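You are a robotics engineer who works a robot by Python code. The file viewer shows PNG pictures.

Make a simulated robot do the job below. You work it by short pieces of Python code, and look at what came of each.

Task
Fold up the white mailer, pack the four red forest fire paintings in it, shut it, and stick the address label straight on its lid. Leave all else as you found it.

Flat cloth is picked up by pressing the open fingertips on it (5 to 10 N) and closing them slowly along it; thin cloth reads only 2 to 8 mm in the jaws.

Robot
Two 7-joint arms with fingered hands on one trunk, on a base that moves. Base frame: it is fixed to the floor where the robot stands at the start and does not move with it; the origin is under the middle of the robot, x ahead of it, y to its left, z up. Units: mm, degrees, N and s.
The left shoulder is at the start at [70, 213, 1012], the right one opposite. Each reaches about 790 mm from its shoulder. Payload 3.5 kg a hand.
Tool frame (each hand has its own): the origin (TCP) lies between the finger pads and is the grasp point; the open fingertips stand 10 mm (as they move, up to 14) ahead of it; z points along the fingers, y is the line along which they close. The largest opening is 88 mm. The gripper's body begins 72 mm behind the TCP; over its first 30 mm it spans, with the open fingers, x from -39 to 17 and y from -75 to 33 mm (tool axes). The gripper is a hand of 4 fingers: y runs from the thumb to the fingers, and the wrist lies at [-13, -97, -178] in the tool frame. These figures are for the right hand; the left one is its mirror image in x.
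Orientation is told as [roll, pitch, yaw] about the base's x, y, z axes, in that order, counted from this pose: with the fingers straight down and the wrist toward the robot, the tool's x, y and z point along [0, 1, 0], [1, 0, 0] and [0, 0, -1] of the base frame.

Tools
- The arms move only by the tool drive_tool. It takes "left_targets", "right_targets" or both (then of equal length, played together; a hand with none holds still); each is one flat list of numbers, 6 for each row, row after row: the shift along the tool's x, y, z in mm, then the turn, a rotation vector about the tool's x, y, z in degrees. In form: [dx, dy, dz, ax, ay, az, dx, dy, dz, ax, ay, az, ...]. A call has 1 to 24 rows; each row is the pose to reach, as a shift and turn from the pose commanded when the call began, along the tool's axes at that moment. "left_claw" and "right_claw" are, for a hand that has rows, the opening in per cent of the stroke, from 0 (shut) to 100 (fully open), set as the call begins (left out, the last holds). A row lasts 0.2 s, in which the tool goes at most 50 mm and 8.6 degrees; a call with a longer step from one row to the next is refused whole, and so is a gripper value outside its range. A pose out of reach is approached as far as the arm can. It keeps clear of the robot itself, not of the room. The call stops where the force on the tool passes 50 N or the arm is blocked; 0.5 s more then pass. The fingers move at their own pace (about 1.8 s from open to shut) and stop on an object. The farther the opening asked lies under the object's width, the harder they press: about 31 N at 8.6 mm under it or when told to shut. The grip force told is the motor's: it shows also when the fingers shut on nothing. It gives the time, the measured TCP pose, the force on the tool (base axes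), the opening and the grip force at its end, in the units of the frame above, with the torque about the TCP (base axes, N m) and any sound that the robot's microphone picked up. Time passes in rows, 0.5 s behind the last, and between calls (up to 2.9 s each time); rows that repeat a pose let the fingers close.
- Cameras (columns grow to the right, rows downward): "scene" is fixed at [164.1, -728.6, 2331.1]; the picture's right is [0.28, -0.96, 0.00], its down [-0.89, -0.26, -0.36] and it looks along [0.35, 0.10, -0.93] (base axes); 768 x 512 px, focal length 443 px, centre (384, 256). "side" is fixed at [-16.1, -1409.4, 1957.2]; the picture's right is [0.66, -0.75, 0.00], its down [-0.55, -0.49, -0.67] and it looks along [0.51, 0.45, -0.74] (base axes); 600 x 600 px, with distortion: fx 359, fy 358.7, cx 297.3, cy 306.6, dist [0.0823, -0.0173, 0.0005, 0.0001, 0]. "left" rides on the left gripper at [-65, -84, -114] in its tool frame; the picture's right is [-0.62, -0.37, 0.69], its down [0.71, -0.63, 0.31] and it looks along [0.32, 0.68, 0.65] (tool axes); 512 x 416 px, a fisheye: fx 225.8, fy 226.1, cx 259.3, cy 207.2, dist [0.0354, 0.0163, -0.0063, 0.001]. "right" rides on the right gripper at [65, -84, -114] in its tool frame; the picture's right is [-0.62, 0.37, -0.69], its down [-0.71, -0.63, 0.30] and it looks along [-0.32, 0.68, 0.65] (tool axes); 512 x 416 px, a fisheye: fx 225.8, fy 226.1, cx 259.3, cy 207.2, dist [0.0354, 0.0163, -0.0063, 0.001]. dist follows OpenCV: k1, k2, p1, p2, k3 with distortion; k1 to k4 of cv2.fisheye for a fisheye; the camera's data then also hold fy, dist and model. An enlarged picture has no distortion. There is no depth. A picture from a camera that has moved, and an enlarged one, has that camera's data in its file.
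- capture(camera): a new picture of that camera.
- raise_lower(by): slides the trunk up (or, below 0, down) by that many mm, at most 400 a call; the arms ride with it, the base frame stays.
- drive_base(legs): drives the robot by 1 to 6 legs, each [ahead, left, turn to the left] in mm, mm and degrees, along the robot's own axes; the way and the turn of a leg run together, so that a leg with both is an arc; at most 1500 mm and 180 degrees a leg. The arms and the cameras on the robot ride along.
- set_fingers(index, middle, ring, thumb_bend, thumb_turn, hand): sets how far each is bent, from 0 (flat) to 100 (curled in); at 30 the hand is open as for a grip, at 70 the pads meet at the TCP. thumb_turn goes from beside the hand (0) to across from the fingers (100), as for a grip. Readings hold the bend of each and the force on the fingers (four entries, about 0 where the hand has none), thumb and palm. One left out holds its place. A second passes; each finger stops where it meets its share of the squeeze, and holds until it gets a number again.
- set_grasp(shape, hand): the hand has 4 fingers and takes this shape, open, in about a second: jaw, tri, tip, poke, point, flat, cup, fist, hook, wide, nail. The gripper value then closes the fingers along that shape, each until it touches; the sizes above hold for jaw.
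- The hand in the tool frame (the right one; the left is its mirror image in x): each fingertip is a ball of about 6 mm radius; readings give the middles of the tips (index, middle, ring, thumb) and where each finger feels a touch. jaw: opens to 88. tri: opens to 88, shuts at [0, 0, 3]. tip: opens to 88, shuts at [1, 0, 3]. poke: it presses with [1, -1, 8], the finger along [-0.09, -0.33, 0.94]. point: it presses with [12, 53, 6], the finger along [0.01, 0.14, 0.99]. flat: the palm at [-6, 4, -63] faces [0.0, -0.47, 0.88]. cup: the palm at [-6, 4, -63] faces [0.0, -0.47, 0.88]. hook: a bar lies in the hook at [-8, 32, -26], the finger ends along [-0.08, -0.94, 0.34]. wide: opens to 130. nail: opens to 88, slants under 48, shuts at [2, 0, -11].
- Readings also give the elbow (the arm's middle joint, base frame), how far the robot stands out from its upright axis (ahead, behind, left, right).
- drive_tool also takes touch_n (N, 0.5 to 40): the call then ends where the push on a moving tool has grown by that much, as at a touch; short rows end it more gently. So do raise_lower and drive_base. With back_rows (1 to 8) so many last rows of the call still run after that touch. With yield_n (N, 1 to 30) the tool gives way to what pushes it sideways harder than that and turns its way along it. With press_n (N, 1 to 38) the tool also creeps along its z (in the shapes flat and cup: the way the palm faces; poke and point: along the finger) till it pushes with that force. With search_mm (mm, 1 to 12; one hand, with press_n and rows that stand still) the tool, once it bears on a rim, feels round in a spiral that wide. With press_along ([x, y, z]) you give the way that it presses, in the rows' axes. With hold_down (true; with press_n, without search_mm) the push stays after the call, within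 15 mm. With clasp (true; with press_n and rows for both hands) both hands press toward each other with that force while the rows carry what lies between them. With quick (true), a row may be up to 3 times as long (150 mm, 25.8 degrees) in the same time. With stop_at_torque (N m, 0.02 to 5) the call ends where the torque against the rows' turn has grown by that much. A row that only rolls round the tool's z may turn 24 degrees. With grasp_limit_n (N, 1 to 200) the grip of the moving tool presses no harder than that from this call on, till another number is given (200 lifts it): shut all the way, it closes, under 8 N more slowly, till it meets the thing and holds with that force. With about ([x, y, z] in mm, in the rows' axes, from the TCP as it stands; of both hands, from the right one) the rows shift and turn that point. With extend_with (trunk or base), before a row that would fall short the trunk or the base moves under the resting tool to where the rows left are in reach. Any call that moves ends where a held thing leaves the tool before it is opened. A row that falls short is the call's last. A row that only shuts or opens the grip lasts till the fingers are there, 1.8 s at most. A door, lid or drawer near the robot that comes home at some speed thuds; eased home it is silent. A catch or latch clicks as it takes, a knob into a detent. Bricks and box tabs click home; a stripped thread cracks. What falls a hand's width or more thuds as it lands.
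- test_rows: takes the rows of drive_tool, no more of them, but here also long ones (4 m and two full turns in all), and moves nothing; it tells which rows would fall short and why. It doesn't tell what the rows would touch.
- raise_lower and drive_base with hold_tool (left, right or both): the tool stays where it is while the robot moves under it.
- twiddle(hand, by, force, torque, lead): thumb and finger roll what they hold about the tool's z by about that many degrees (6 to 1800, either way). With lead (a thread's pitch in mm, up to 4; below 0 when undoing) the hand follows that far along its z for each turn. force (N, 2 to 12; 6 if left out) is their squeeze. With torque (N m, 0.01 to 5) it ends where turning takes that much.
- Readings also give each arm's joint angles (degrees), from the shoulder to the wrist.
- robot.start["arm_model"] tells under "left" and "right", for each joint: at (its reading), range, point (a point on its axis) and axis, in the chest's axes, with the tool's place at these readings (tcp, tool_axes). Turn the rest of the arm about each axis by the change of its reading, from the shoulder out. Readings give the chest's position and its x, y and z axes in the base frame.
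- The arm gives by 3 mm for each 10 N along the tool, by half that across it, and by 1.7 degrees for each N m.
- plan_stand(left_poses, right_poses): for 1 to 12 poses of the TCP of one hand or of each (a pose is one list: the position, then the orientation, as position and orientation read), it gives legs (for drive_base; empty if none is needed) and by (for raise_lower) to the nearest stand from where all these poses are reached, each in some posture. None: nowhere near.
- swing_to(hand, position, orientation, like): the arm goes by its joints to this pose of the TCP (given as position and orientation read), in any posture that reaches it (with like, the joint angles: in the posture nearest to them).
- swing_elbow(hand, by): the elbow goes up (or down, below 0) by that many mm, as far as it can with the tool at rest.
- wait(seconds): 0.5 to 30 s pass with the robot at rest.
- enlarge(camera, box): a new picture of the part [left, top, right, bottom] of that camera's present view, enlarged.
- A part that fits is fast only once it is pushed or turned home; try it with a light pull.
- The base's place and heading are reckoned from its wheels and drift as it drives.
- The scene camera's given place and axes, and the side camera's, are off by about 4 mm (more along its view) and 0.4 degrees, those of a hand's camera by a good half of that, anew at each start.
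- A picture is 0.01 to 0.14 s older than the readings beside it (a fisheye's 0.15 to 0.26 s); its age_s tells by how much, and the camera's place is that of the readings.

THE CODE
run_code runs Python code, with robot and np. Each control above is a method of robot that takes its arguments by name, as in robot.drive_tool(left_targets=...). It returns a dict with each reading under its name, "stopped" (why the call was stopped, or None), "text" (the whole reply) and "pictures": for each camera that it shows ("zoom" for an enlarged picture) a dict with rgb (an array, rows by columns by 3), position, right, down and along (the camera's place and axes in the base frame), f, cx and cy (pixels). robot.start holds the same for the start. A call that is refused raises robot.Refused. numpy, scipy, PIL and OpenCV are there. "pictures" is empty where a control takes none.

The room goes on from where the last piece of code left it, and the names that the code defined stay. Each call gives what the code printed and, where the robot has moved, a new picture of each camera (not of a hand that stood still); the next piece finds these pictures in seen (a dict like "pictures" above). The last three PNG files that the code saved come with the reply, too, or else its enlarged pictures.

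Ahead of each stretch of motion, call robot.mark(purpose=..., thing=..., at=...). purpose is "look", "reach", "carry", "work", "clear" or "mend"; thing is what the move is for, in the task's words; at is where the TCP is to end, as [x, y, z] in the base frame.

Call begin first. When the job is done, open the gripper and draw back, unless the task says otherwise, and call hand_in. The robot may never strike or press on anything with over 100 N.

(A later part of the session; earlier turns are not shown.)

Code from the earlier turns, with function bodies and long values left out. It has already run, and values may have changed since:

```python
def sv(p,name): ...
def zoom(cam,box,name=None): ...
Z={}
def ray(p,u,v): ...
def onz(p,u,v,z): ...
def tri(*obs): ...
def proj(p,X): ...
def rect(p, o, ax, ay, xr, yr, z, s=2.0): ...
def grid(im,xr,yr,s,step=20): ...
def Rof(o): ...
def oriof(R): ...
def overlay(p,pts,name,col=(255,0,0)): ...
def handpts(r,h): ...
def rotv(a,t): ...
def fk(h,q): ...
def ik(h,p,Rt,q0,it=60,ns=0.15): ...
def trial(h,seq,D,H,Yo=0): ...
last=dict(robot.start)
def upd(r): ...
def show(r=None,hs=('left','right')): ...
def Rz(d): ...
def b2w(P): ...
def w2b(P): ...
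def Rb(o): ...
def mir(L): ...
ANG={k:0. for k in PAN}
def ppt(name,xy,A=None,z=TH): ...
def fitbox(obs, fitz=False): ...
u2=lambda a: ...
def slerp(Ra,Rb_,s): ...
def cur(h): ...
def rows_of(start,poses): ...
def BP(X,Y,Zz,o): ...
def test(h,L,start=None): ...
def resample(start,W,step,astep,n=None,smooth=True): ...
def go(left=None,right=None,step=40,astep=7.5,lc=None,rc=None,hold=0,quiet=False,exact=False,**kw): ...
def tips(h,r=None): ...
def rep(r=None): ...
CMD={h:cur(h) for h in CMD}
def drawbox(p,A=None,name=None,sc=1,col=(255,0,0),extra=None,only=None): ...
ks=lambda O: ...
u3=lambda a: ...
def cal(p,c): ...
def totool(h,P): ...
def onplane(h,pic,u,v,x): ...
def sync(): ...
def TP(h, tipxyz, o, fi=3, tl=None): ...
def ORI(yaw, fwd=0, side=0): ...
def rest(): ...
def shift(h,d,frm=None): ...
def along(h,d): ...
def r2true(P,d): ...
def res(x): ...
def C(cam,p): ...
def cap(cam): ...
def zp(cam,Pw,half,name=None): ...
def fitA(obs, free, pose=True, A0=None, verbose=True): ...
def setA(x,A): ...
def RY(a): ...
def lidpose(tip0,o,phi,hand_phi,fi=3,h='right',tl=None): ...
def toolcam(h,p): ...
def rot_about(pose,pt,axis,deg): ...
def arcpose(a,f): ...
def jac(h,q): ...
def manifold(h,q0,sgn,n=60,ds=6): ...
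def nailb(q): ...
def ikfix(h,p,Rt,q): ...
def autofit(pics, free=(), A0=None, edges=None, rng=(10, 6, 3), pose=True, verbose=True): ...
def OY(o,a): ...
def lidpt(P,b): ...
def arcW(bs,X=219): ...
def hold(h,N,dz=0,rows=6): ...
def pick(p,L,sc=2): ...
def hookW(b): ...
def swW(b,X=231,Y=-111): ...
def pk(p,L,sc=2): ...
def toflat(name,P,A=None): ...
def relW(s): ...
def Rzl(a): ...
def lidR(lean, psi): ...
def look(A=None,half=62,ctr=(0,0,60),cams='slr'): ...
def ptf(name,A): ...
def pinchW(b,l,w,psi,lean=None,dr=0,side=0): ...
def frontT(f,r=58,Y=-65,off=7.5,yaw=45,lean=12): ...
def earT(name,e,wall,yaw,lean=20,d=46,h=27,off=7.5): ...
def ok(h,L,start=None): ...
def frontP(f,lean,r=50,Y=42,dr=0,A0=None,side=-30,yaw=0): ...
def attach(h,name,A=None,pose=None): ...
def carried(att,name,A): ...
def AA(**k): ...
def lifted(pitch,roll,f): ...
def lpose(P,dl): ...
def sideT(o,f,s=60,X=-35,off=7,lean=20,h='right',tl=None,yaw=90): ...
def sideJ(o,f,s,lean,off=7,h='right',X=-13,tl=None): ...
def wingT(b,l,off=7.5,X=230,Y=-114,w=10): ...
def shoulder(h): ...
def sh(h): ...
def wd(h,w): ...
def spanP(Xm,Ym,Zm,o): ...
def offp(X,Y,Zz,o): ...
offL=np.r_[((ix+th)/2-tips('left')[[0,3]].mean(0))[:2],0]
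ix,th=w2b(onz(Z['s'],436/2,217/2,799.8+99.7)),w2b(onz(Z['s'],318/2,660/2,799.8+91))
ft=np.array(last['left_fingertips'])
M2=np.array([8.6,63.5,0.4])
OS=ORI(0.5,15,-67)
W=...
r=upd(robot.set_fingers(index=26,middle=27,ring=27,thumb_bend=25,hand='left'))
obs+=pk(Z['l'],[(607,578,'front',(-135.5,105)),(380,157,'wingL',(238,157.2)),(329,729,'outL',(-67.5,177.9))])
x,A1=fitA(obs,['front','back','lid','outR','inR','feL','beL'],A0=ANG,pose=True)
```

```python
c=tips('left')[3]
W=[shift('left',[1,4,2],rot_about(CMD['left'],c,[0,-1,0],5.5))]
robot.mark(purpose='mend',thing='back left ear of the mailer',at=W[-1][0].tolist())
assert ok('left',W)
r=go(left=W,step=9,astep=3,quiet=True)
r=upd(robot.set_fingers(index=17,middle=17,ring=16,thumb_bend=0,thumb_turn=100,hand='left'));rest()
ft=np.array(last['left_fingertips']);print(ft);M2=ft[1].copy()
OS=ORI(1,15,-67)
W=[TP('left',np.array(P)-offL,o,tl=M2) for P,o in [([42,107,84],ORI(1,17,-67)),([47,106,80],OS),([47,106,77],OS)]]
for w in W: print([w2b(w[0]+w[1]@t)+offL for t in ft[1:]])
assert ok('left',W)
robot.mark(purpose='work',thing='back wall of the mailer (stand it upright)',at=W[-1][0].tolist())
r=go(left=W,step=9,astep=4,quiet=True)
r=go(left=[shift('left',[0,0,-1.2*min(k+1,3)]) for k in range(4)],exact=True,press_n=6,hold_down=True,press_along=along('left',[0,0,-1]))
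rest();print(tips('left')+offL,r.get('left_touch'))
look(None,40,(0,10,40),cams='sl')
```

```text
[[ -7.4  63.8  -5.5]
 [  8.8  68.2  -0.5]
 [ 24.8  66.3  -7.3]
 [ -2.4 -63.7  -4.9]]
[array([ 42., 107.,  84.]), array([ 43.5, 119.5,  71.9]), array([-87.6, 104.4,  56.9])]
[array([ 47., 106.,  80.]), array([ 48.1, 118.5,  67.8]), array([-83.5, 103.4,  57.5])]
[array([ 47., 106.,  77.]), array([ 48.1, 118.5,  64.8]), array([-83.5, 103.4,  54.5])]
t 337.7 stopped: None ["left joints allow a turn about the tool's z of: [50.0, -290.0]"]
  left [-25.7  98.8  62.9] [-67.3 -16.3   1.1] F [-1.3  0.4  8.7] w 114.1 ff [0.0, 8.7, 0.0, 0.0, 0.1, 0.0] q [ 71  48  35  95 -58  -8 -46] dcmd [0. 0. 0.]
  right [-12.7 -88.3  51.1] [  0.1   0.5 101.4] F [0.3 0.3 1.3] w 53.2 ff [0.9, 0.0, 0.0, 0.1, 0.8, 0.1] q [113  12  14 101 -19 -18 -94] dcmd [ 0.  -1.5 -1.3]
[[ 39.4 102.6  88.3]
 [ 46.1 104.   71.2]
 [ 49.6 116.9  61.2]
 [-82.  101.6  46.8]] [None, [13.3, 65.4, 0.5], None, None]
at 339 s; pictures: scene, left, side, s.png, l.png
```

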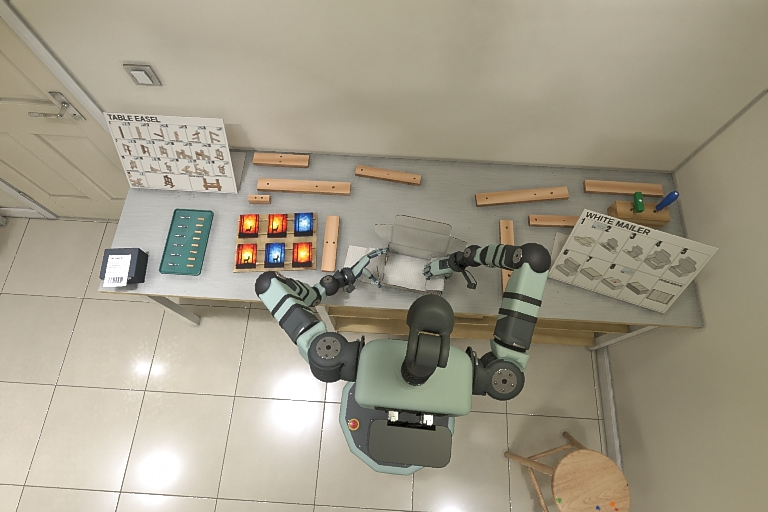

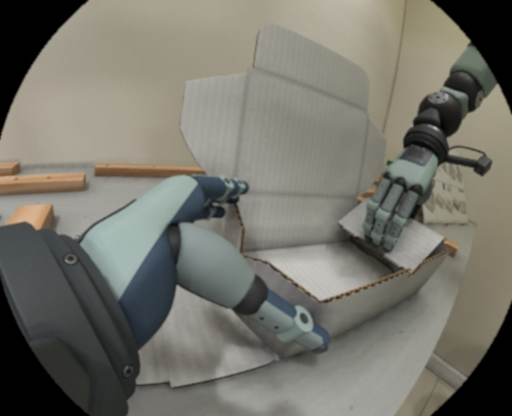

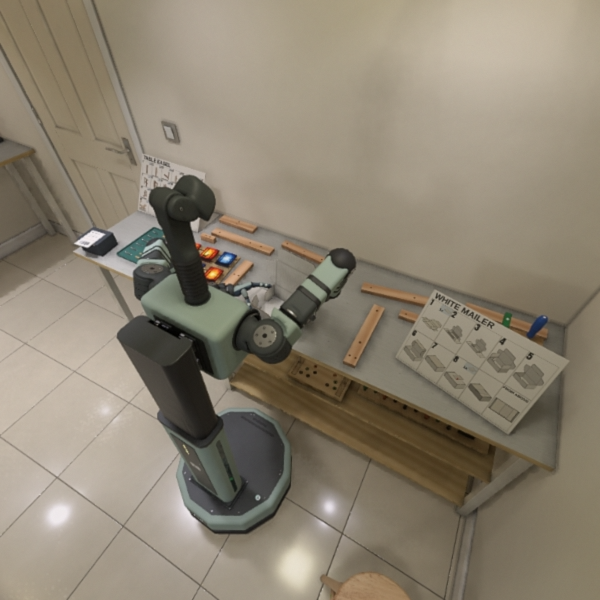

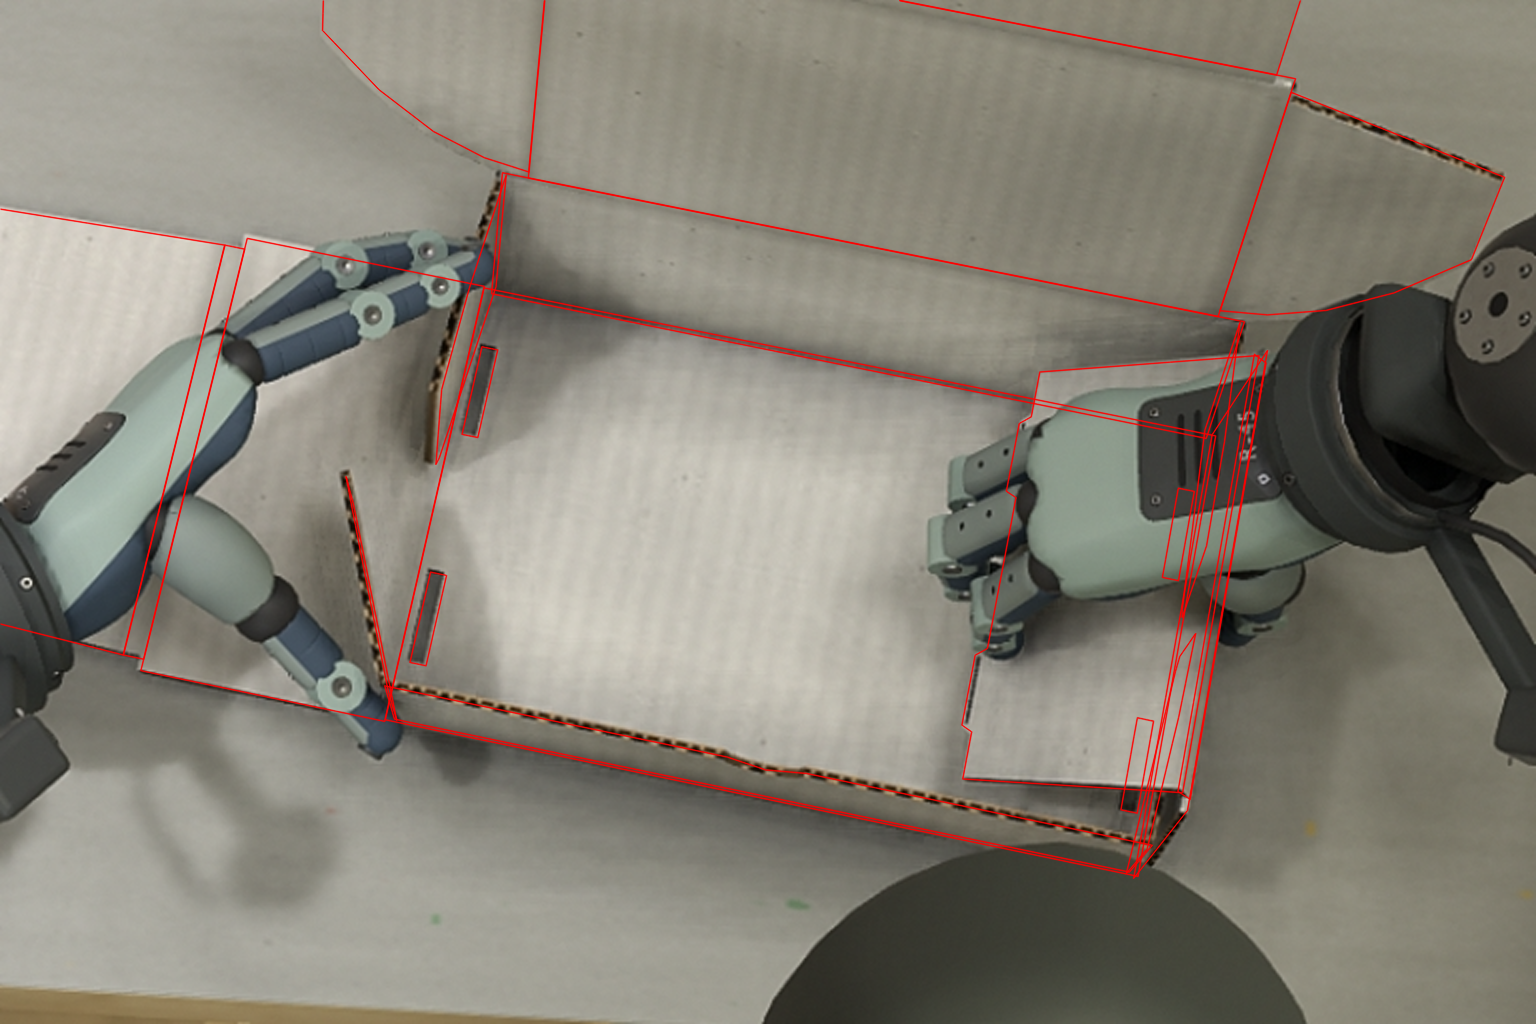

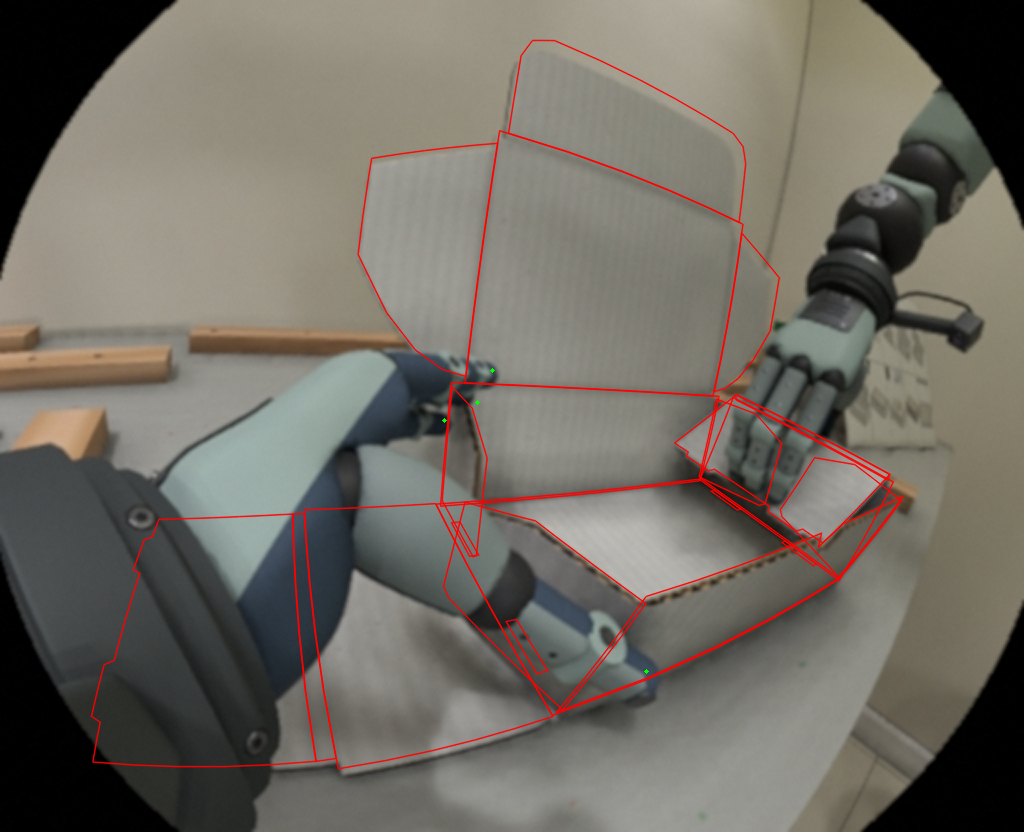

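```python
W=[shift('left',[-2.1*k,0,-0.85*k]) for k in range(1,6)];W+=[W[-1]]*2
r=go(left=W,exact=True,press_n=8,hold_down=True,press_along=along('left',[0,0,-1]))
rest();print(tips('left')+offL,r.get('left_touch'))
look(AA(back=90),40,(0,10,40),cams='sl')
```

```text
t 341.8 stopped: None ["left joints allow a turn about the tool's z of: [40.0, -300.0]"]
  left [-36.1 101.1  26.7] [-67.  -15.1   1.1] F [-0.  -0.2 -0.6] w 114.8 ff [0.2, 0.0, 0.1, 0.0, 0.0, 0.0] q [ 65  45  36  89 -61  -9 -45] dcmd [0. 0. 0.]
  right [-12.2 -88.   50.9] [  0.2   0.5 101.4] F [-1.  -0.6  1.1] w 53.1 ff [0.7, 0.0, 0.0, 0.0, 0.6, 0.0] q [114  12  14 101 -19 -18 -94] dcmd [ 1.2 -0.9 -0.3]
[[ 30.2 103.7  50.8]
 [ 38.  106.1  36.2]
 [ 38.4 118.5  23.7]
 [-93.5 103.2  12.1]] None
at 342 s; pictures: scene, right, left, side, s.png, l.png
```

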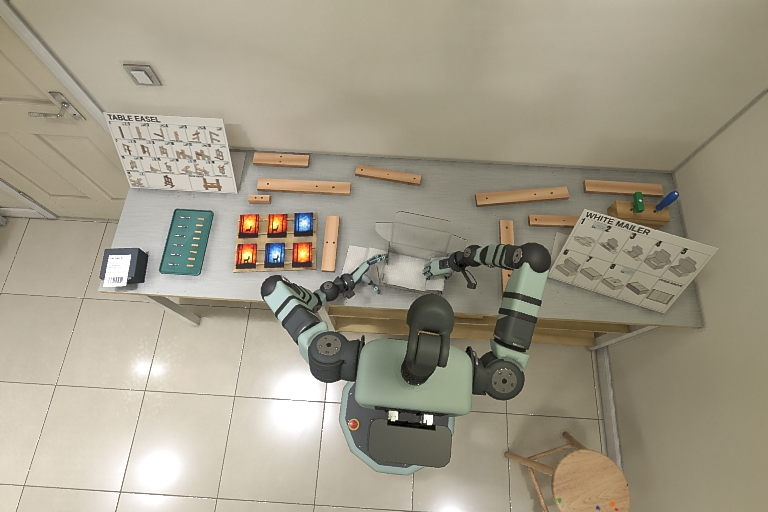

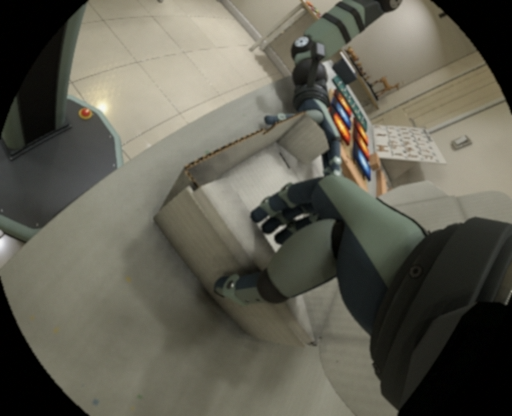

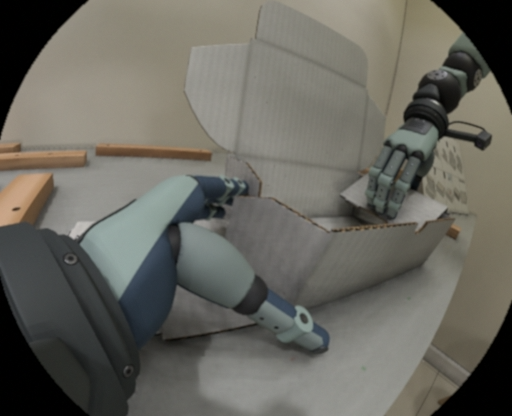

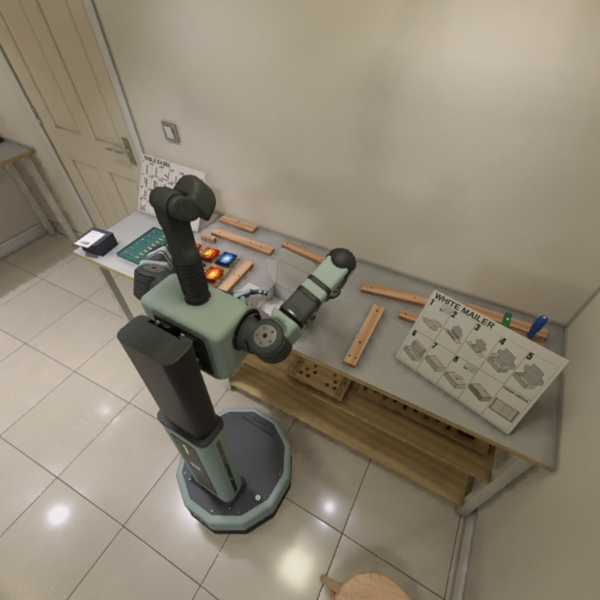

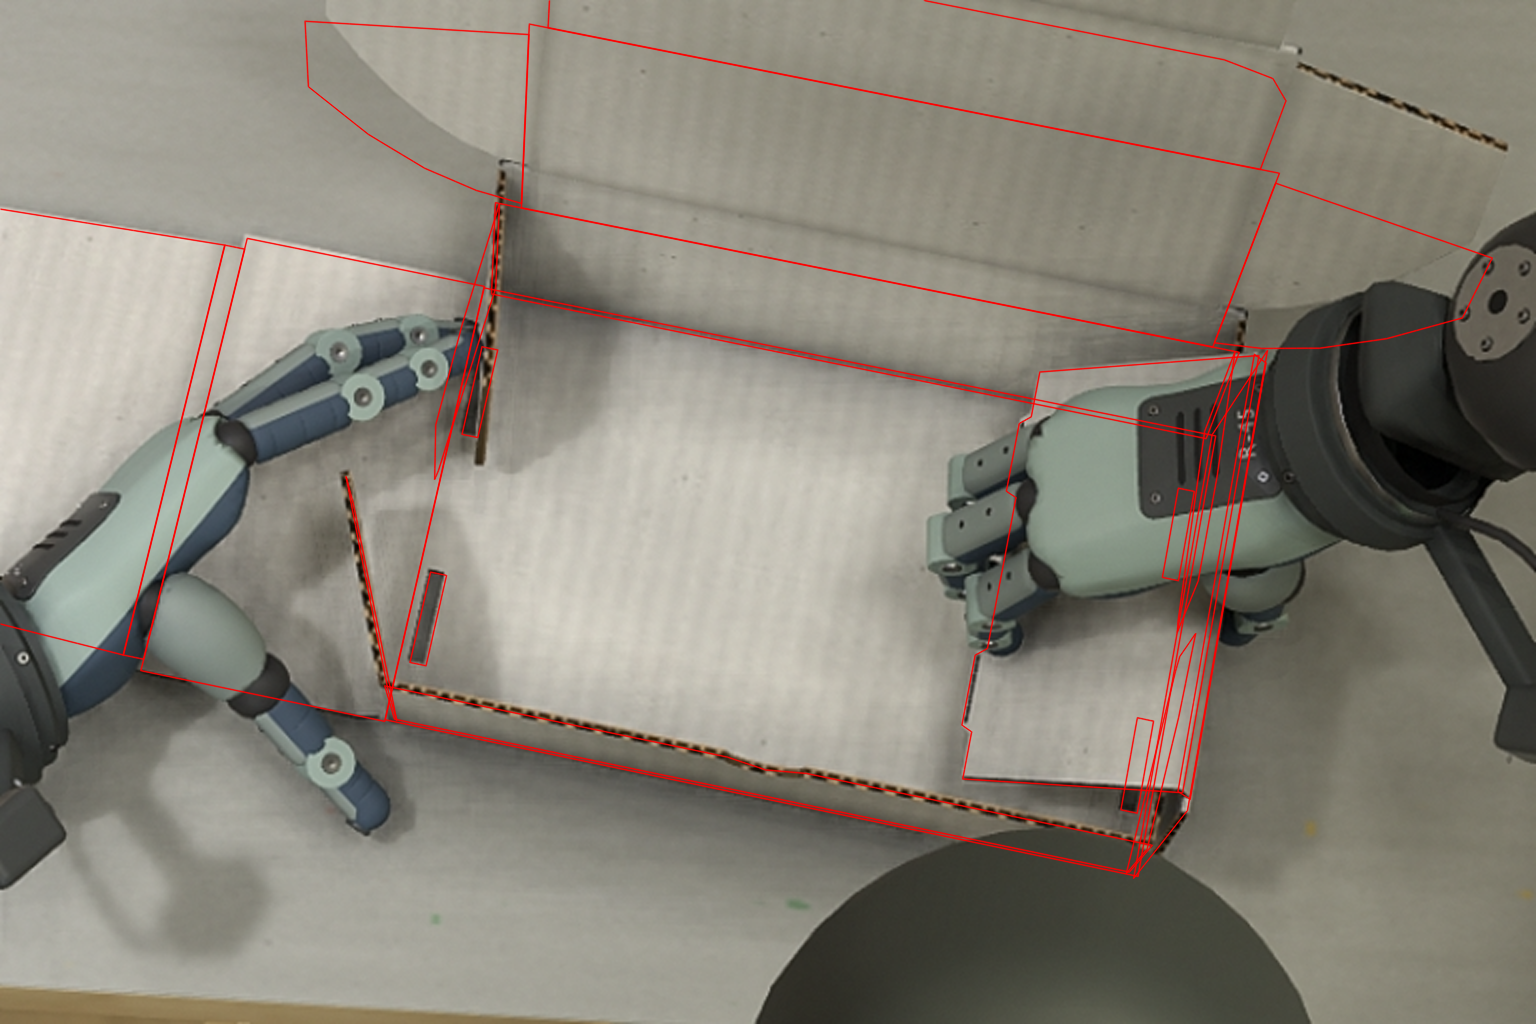

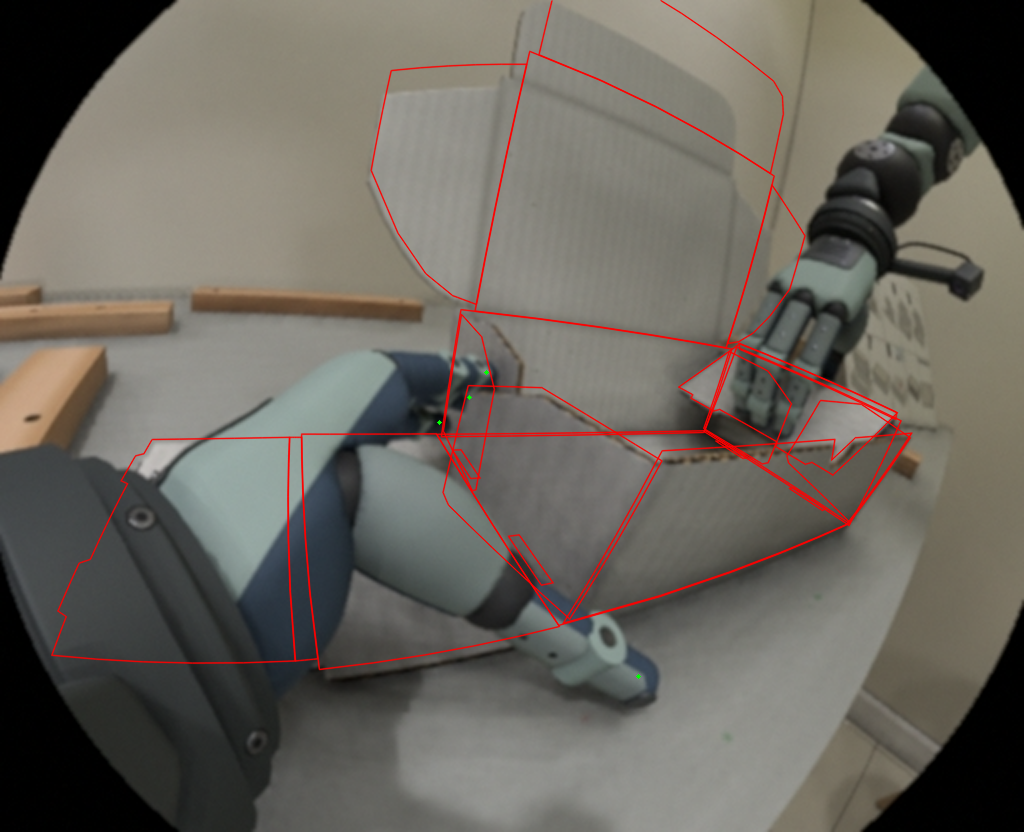

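```python
obs=pk(Z['s'],[(428,617,'bottom',(-35.2,102)),(246,236,'outL',(67.5,177.9)),(503,161,'back',(135.5,105)),(385,685,'front',(-135.5,105)),(773,771,'front',(-125.2,0)),(1245,311,'back',(135.5,-105)),(1506,148,'wingR',(238,-157.2)),(1040,372,'inR',(61.1,-251.4)),(963,777,'inR',(-61.1,-251.4)),(1187,812,'outR',(-67.5,-177.9))])
x,A1=fitA(obs,['front','back','lid','outR','inR'],A0=ANG,pose=True);setA(x,A1);rest()
OS=ORI(-4.6,4,-71)
MT=np.array([8.9,88.6,-15.5]);TT=np.array([-1.7,-66,-6.])
W=[shift('left',[3,16,4]),offp(-20,127,30,ORI(-3,8,-70))]
assert ok('left',W+[spanP(0,120,24,OS),spanP(0,100,23,OS)])
robot.mark(purpose='mend',thing='front and back walls of the mailer',at=W[-1][0].tolist())
r=go(left=W,step=14,astep=5,quiet=True)
r=upd(robot.set_fingers(index=100,middle=0,ring=0,thumb_bend=0,thumb_turn=100,hand='left'))
W=[spanP(0,134,26,ORI(-4.2,5,-71)),spanP(0,128,24.5,OS),spanP(0,123,24,OS),spanP(0,119,23.5,OS),spanP(0,116,23,OS)]
r=go(left=W,exact=True)
rest();print(tips('left')+offL,last['left_fingertips'],last['left_bend'])
look(None,40,(0,10,40),cams='sl')
```

```text
pose [ 707.3 -710.3    3.5] angles {'front': 79.7, 'back': 79.2, 'lid': 1.2, 'outR': 85.1, 'inR': 81.8} 
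res [-0.1  0.3  0.3  0.5  0.4  0.3 -0.2  0.1 -2.1 -0.5  0.2 -0.1  0.5  0.1 -0.  -0.2  0.   0.3  0.2 -0.7]
t 345.9 stopped: None ["left joints allow a turn about the tool's z of: [30.0, -180.0]"]
  left [-18.2 104.9  23. ] [-71.   -4.   -5.2] F [-0.6 -0.5  0.2] w 38.0 ff [0.2, 0.1, 0.0, 0.1, 0.0, 0.1] q [ 68  43  37  80 -53 -19 -27] dcmd [-1.9 -0.4  0.9]
  right [-12.5 -88.   50.9] [  0.2   0.5 101.3] F [-1.   0.7  0.4] w 53.8 ff [1.0, 0.0, 0.0, 0.0, 0.6, 0.0] q [114  12  14 101 -19 -18 -94] dcmd [ 0.1 -1.9 -0.7]
[[-26.9 127.1  29.8]
 [ 77.1 116.1  23.5]
 [ 72.3 124.9   8.2]
 [-77.5 116.1  20.7]] [[-2.5, -15.2, -22.3], [9.7, 88.7, -16.1], [26.5, 82.1, -19.1], [-2.3, -65.2, -5.9]] [85.0, 0.0, 0.0, 2.0, 94.0]
at 347 s; pictures: scene, left, side, s.png, l.png
```

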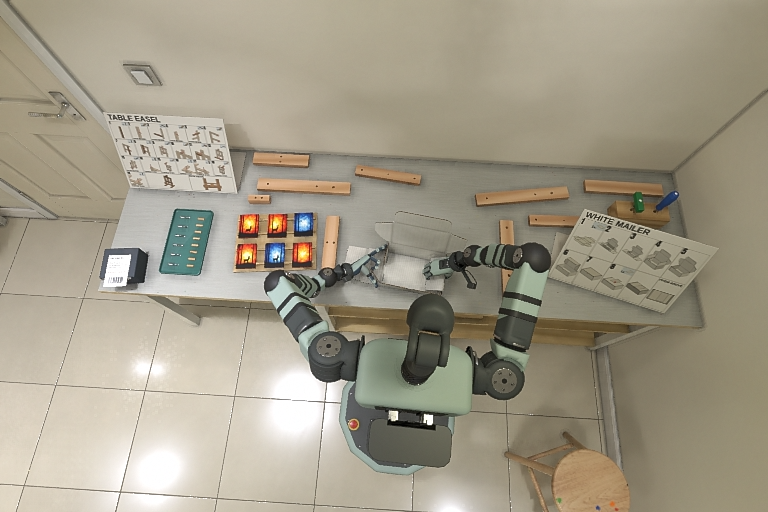

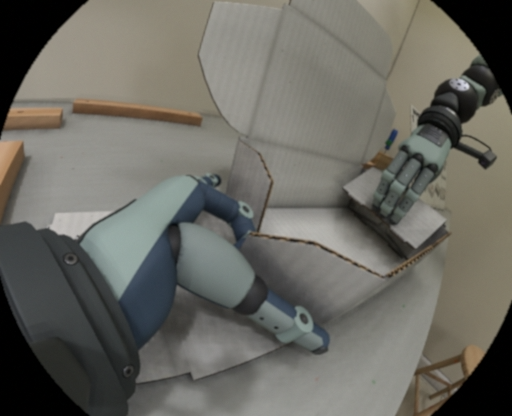

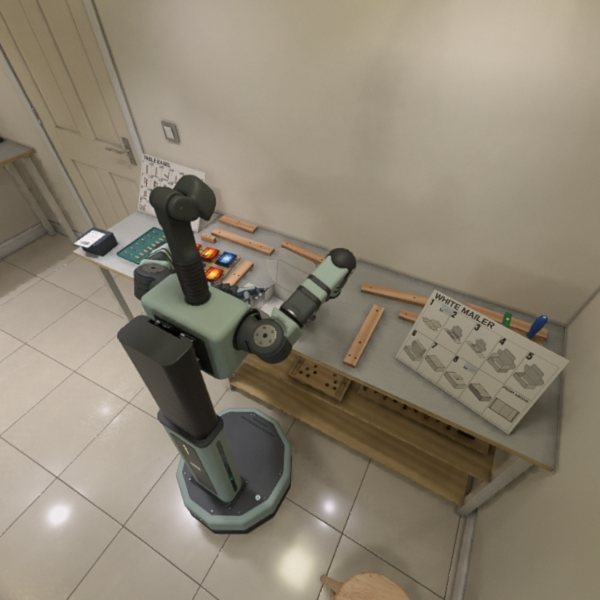

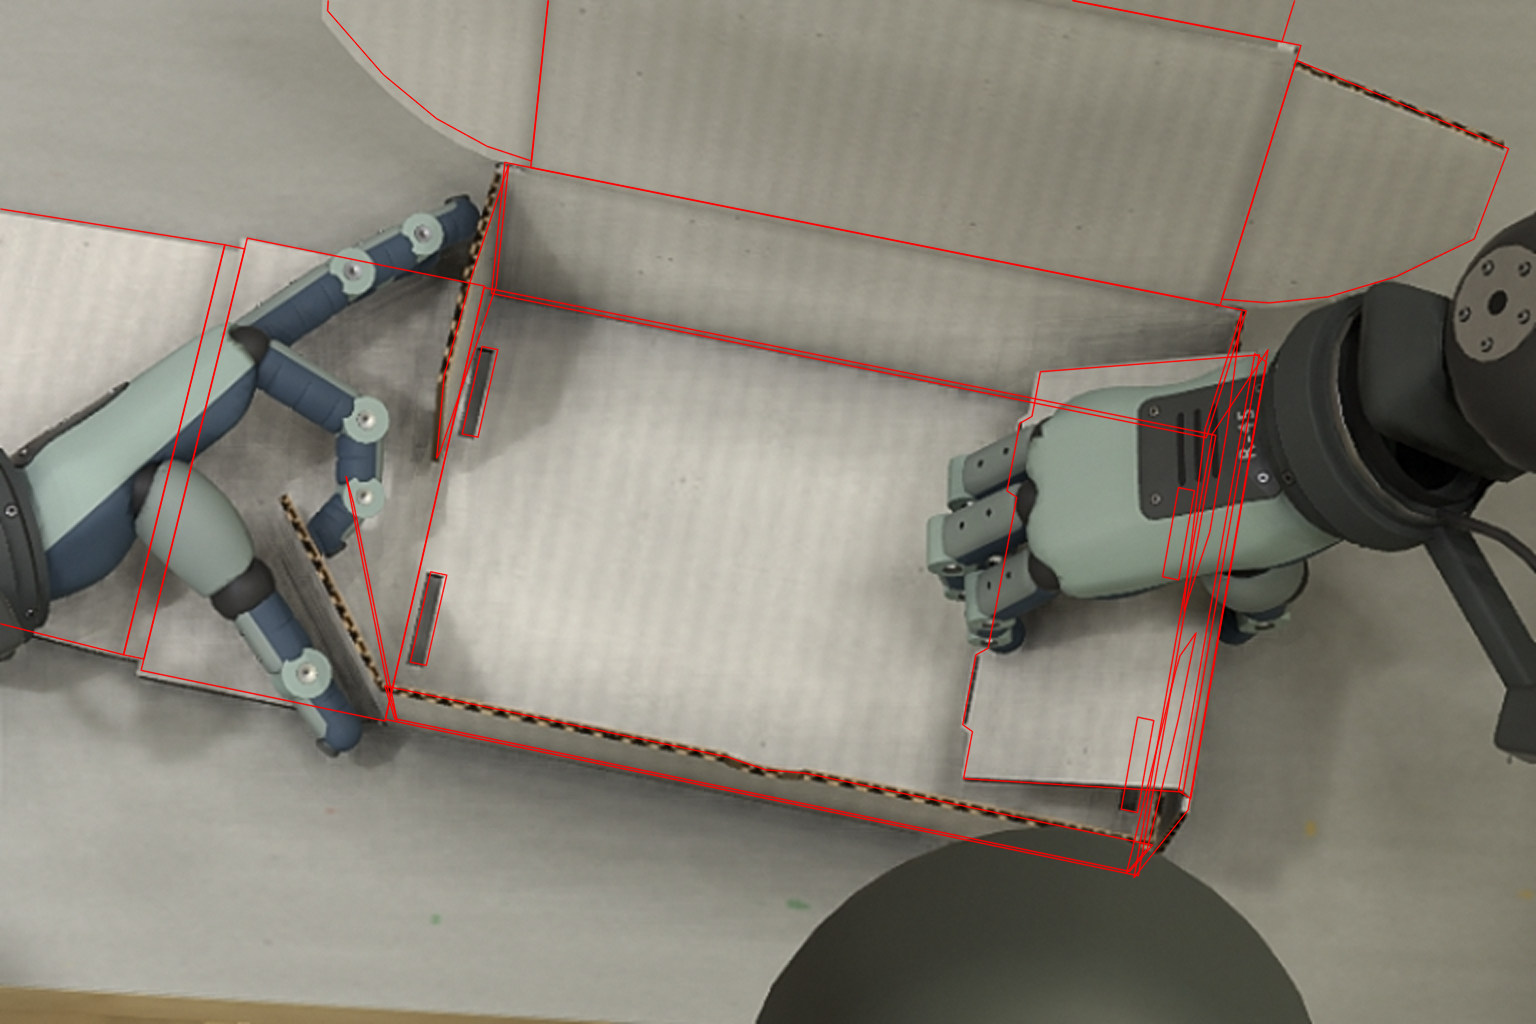

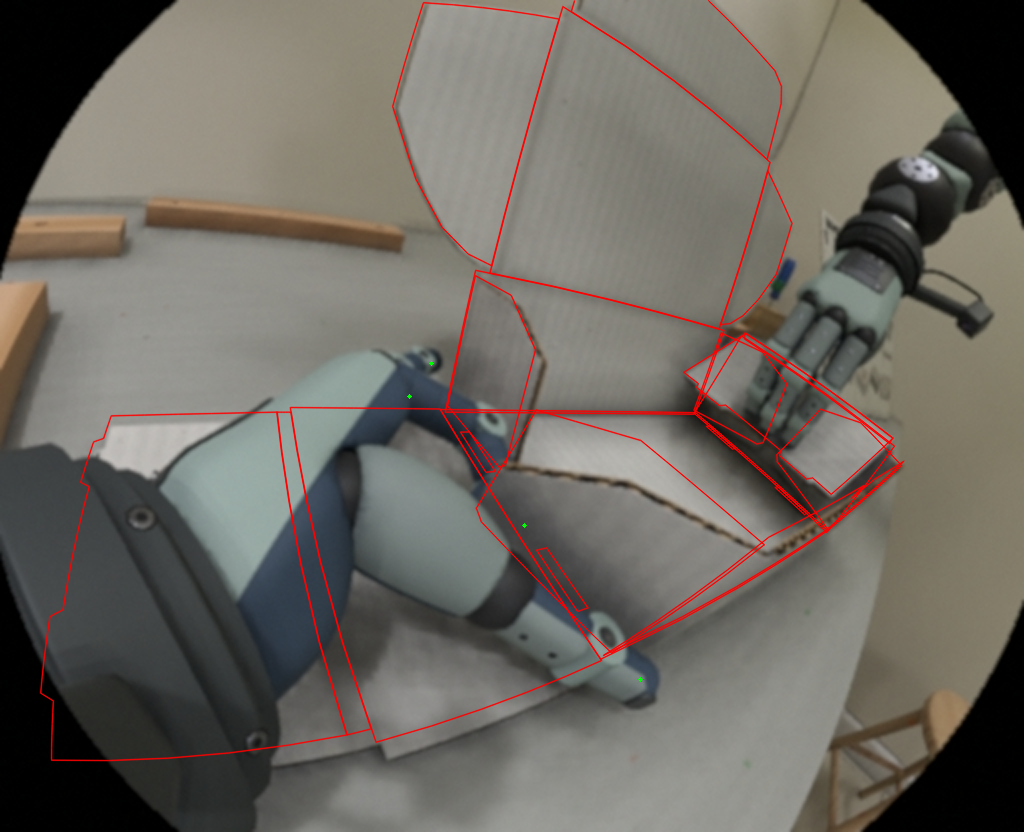

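```python
md,th=w2b(onz(Z['s'],461/2,217/2,799.8+24)),w2b(onz(Z['s'],341/2,733/2,799.8+21));print(md,th,tips('left')[[1,3]])
cb,cf=ppt('back',[[67+24,105]],z=0)[0],ppt('front',[[-67-21,105]],z=0)[0];print(cb,cf)
dx=(cb[0]+cf[0])/2-(md[0]+th[0])/2;print(dx,md[1]-th[1])
r=upd(robot.set_fingers(index=82,hand='left'));rest()
print(tips('left')+offL,last['left_bend'])
look(None,40,(0,10,40),cams='s')
```

```text
[ 78.1 116.7  24. ] [-79.5 117.1  21. ] [[ 73.  115.8  23.5]
 [-81.7 115.8  20.7]]
[ 72.5 105.   24.4] [-71.8 105.   21.4]
1.08635549588287 -0.42662997637503963
[[-24.9 127.2  31.3]
 [ 77.3 116.5  23.7]
 [ 72.5 125.3   8.4]
 [-77.4 116.4  20.8]] [86.0, 0.0, 0.0, 1.0, 94.0]
at 349 s; pictures: scene, left, side, s.png
```

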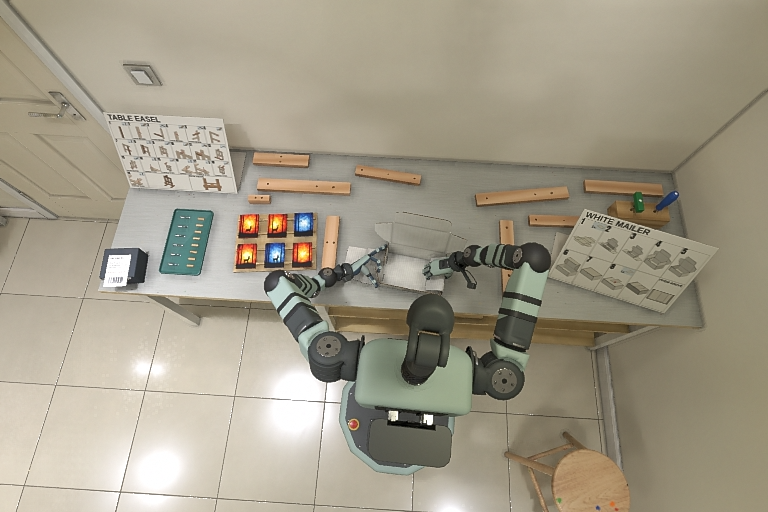

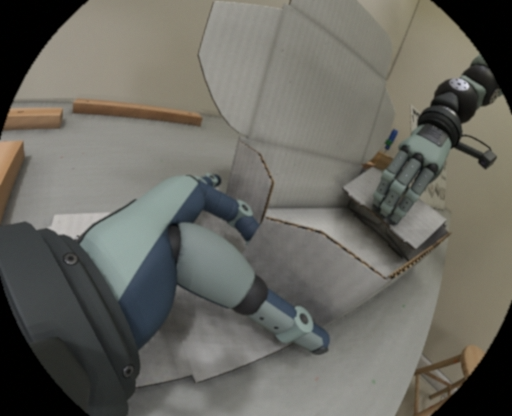

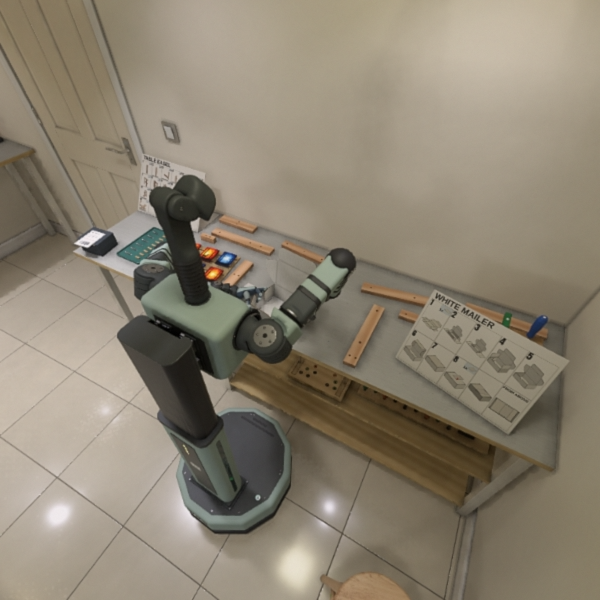

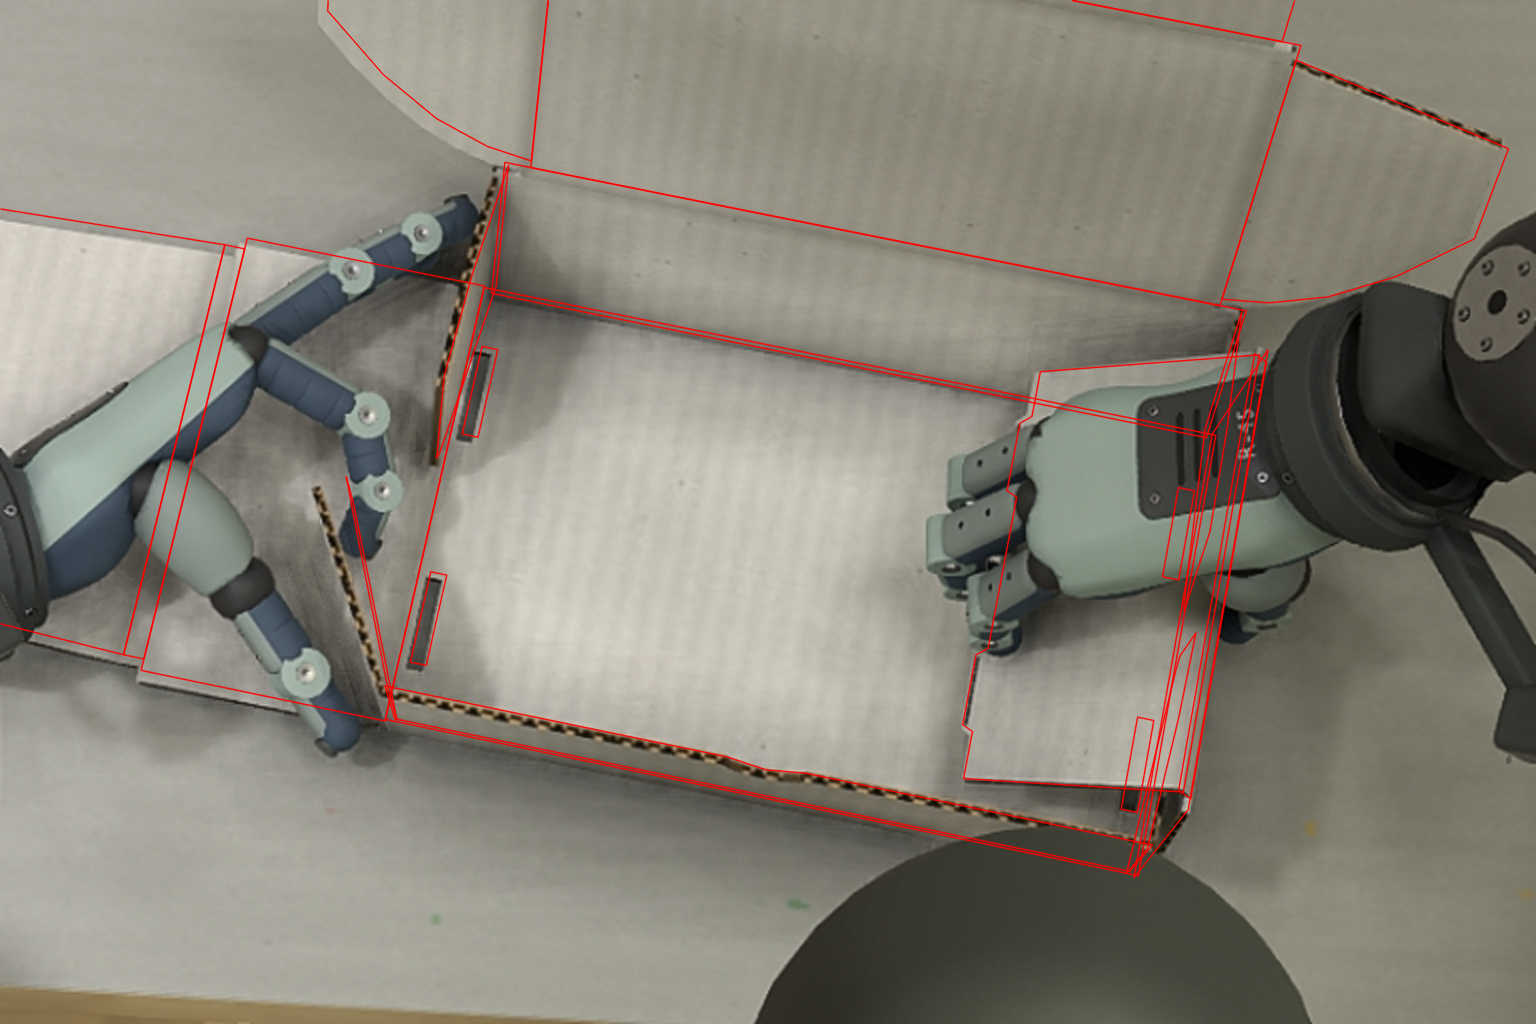

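```python
W=[shift('left',[0.8,-d,0]) for d in (4,8,11,13,15,17,19,21,23,25)]
assert ok('left',W)
robot.mark(purpose='work',thing='front and back walls of the mailer (stand them upright)',at=W[5][0].tolist())
r=go(left=W,exact=True,touch_n=4)
rest();print(tips('left')+offL,last['left_bend'],r.get('left_touch'),last['right_fingertips'])
look(None,40,(0,10,40),cams='sl');p2=zoom('left',[180,140,260,220],'b.png')
```

```text
t 351.6 stopped: stopped in row 10 (left hand): the force on the tool changed by as much as was asked; the commanded pose now lies on the row's line, as far along as the tool got ["left joints allow a turn about the tool's z of: [40.0, -180.0]", "stopped in row 10 (left hand): the force on the tool changed by as much as was asked; the commanded pose now lies on the row's line, as far along as the tool got"]
  left [-15.4  85.5  24. ] [-71.   -3.9  -5.1] F [0.2 2.4 0.4] w 38.2 ff [0.1, 2.9, 0.0, 0.0, 2.7, 0.0] q [ 69  41  37  82 -53 -16 -28] dcmd [0. 0. 0.]
  right [-13.  -90.2  51. ] [  0.3   0.6 101.2] F [-0.2 -2.9  0.2] w 50.5 ff [0.6, 0.0, 0.0, 0.0, 4.1, 0.0] q [114  13  14 101 -19 -18 -94] dcmd [-0.3 -4.3 -0.4]
[[-21.6 100.3  29.7]
 [ 78.9  95.9  24. ]
 [ 74.1 104.7   8.7]
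 [-73.9  96.8  16.3]] [82.0, 0.0, 0.0, 0.0, 100.0] [None, [6.3, 82.9, -16.0], None, [1.9, -59.2, -3.9]] [[5.0, 30.4, 3.1], [-8.8, 31.7, 3.1], [-22.5, 32.2, 0.3], [0.8, -33.9, 2.1]]
at 352 s; pictures: scene, left, side, s.png, l.png, b.png
```

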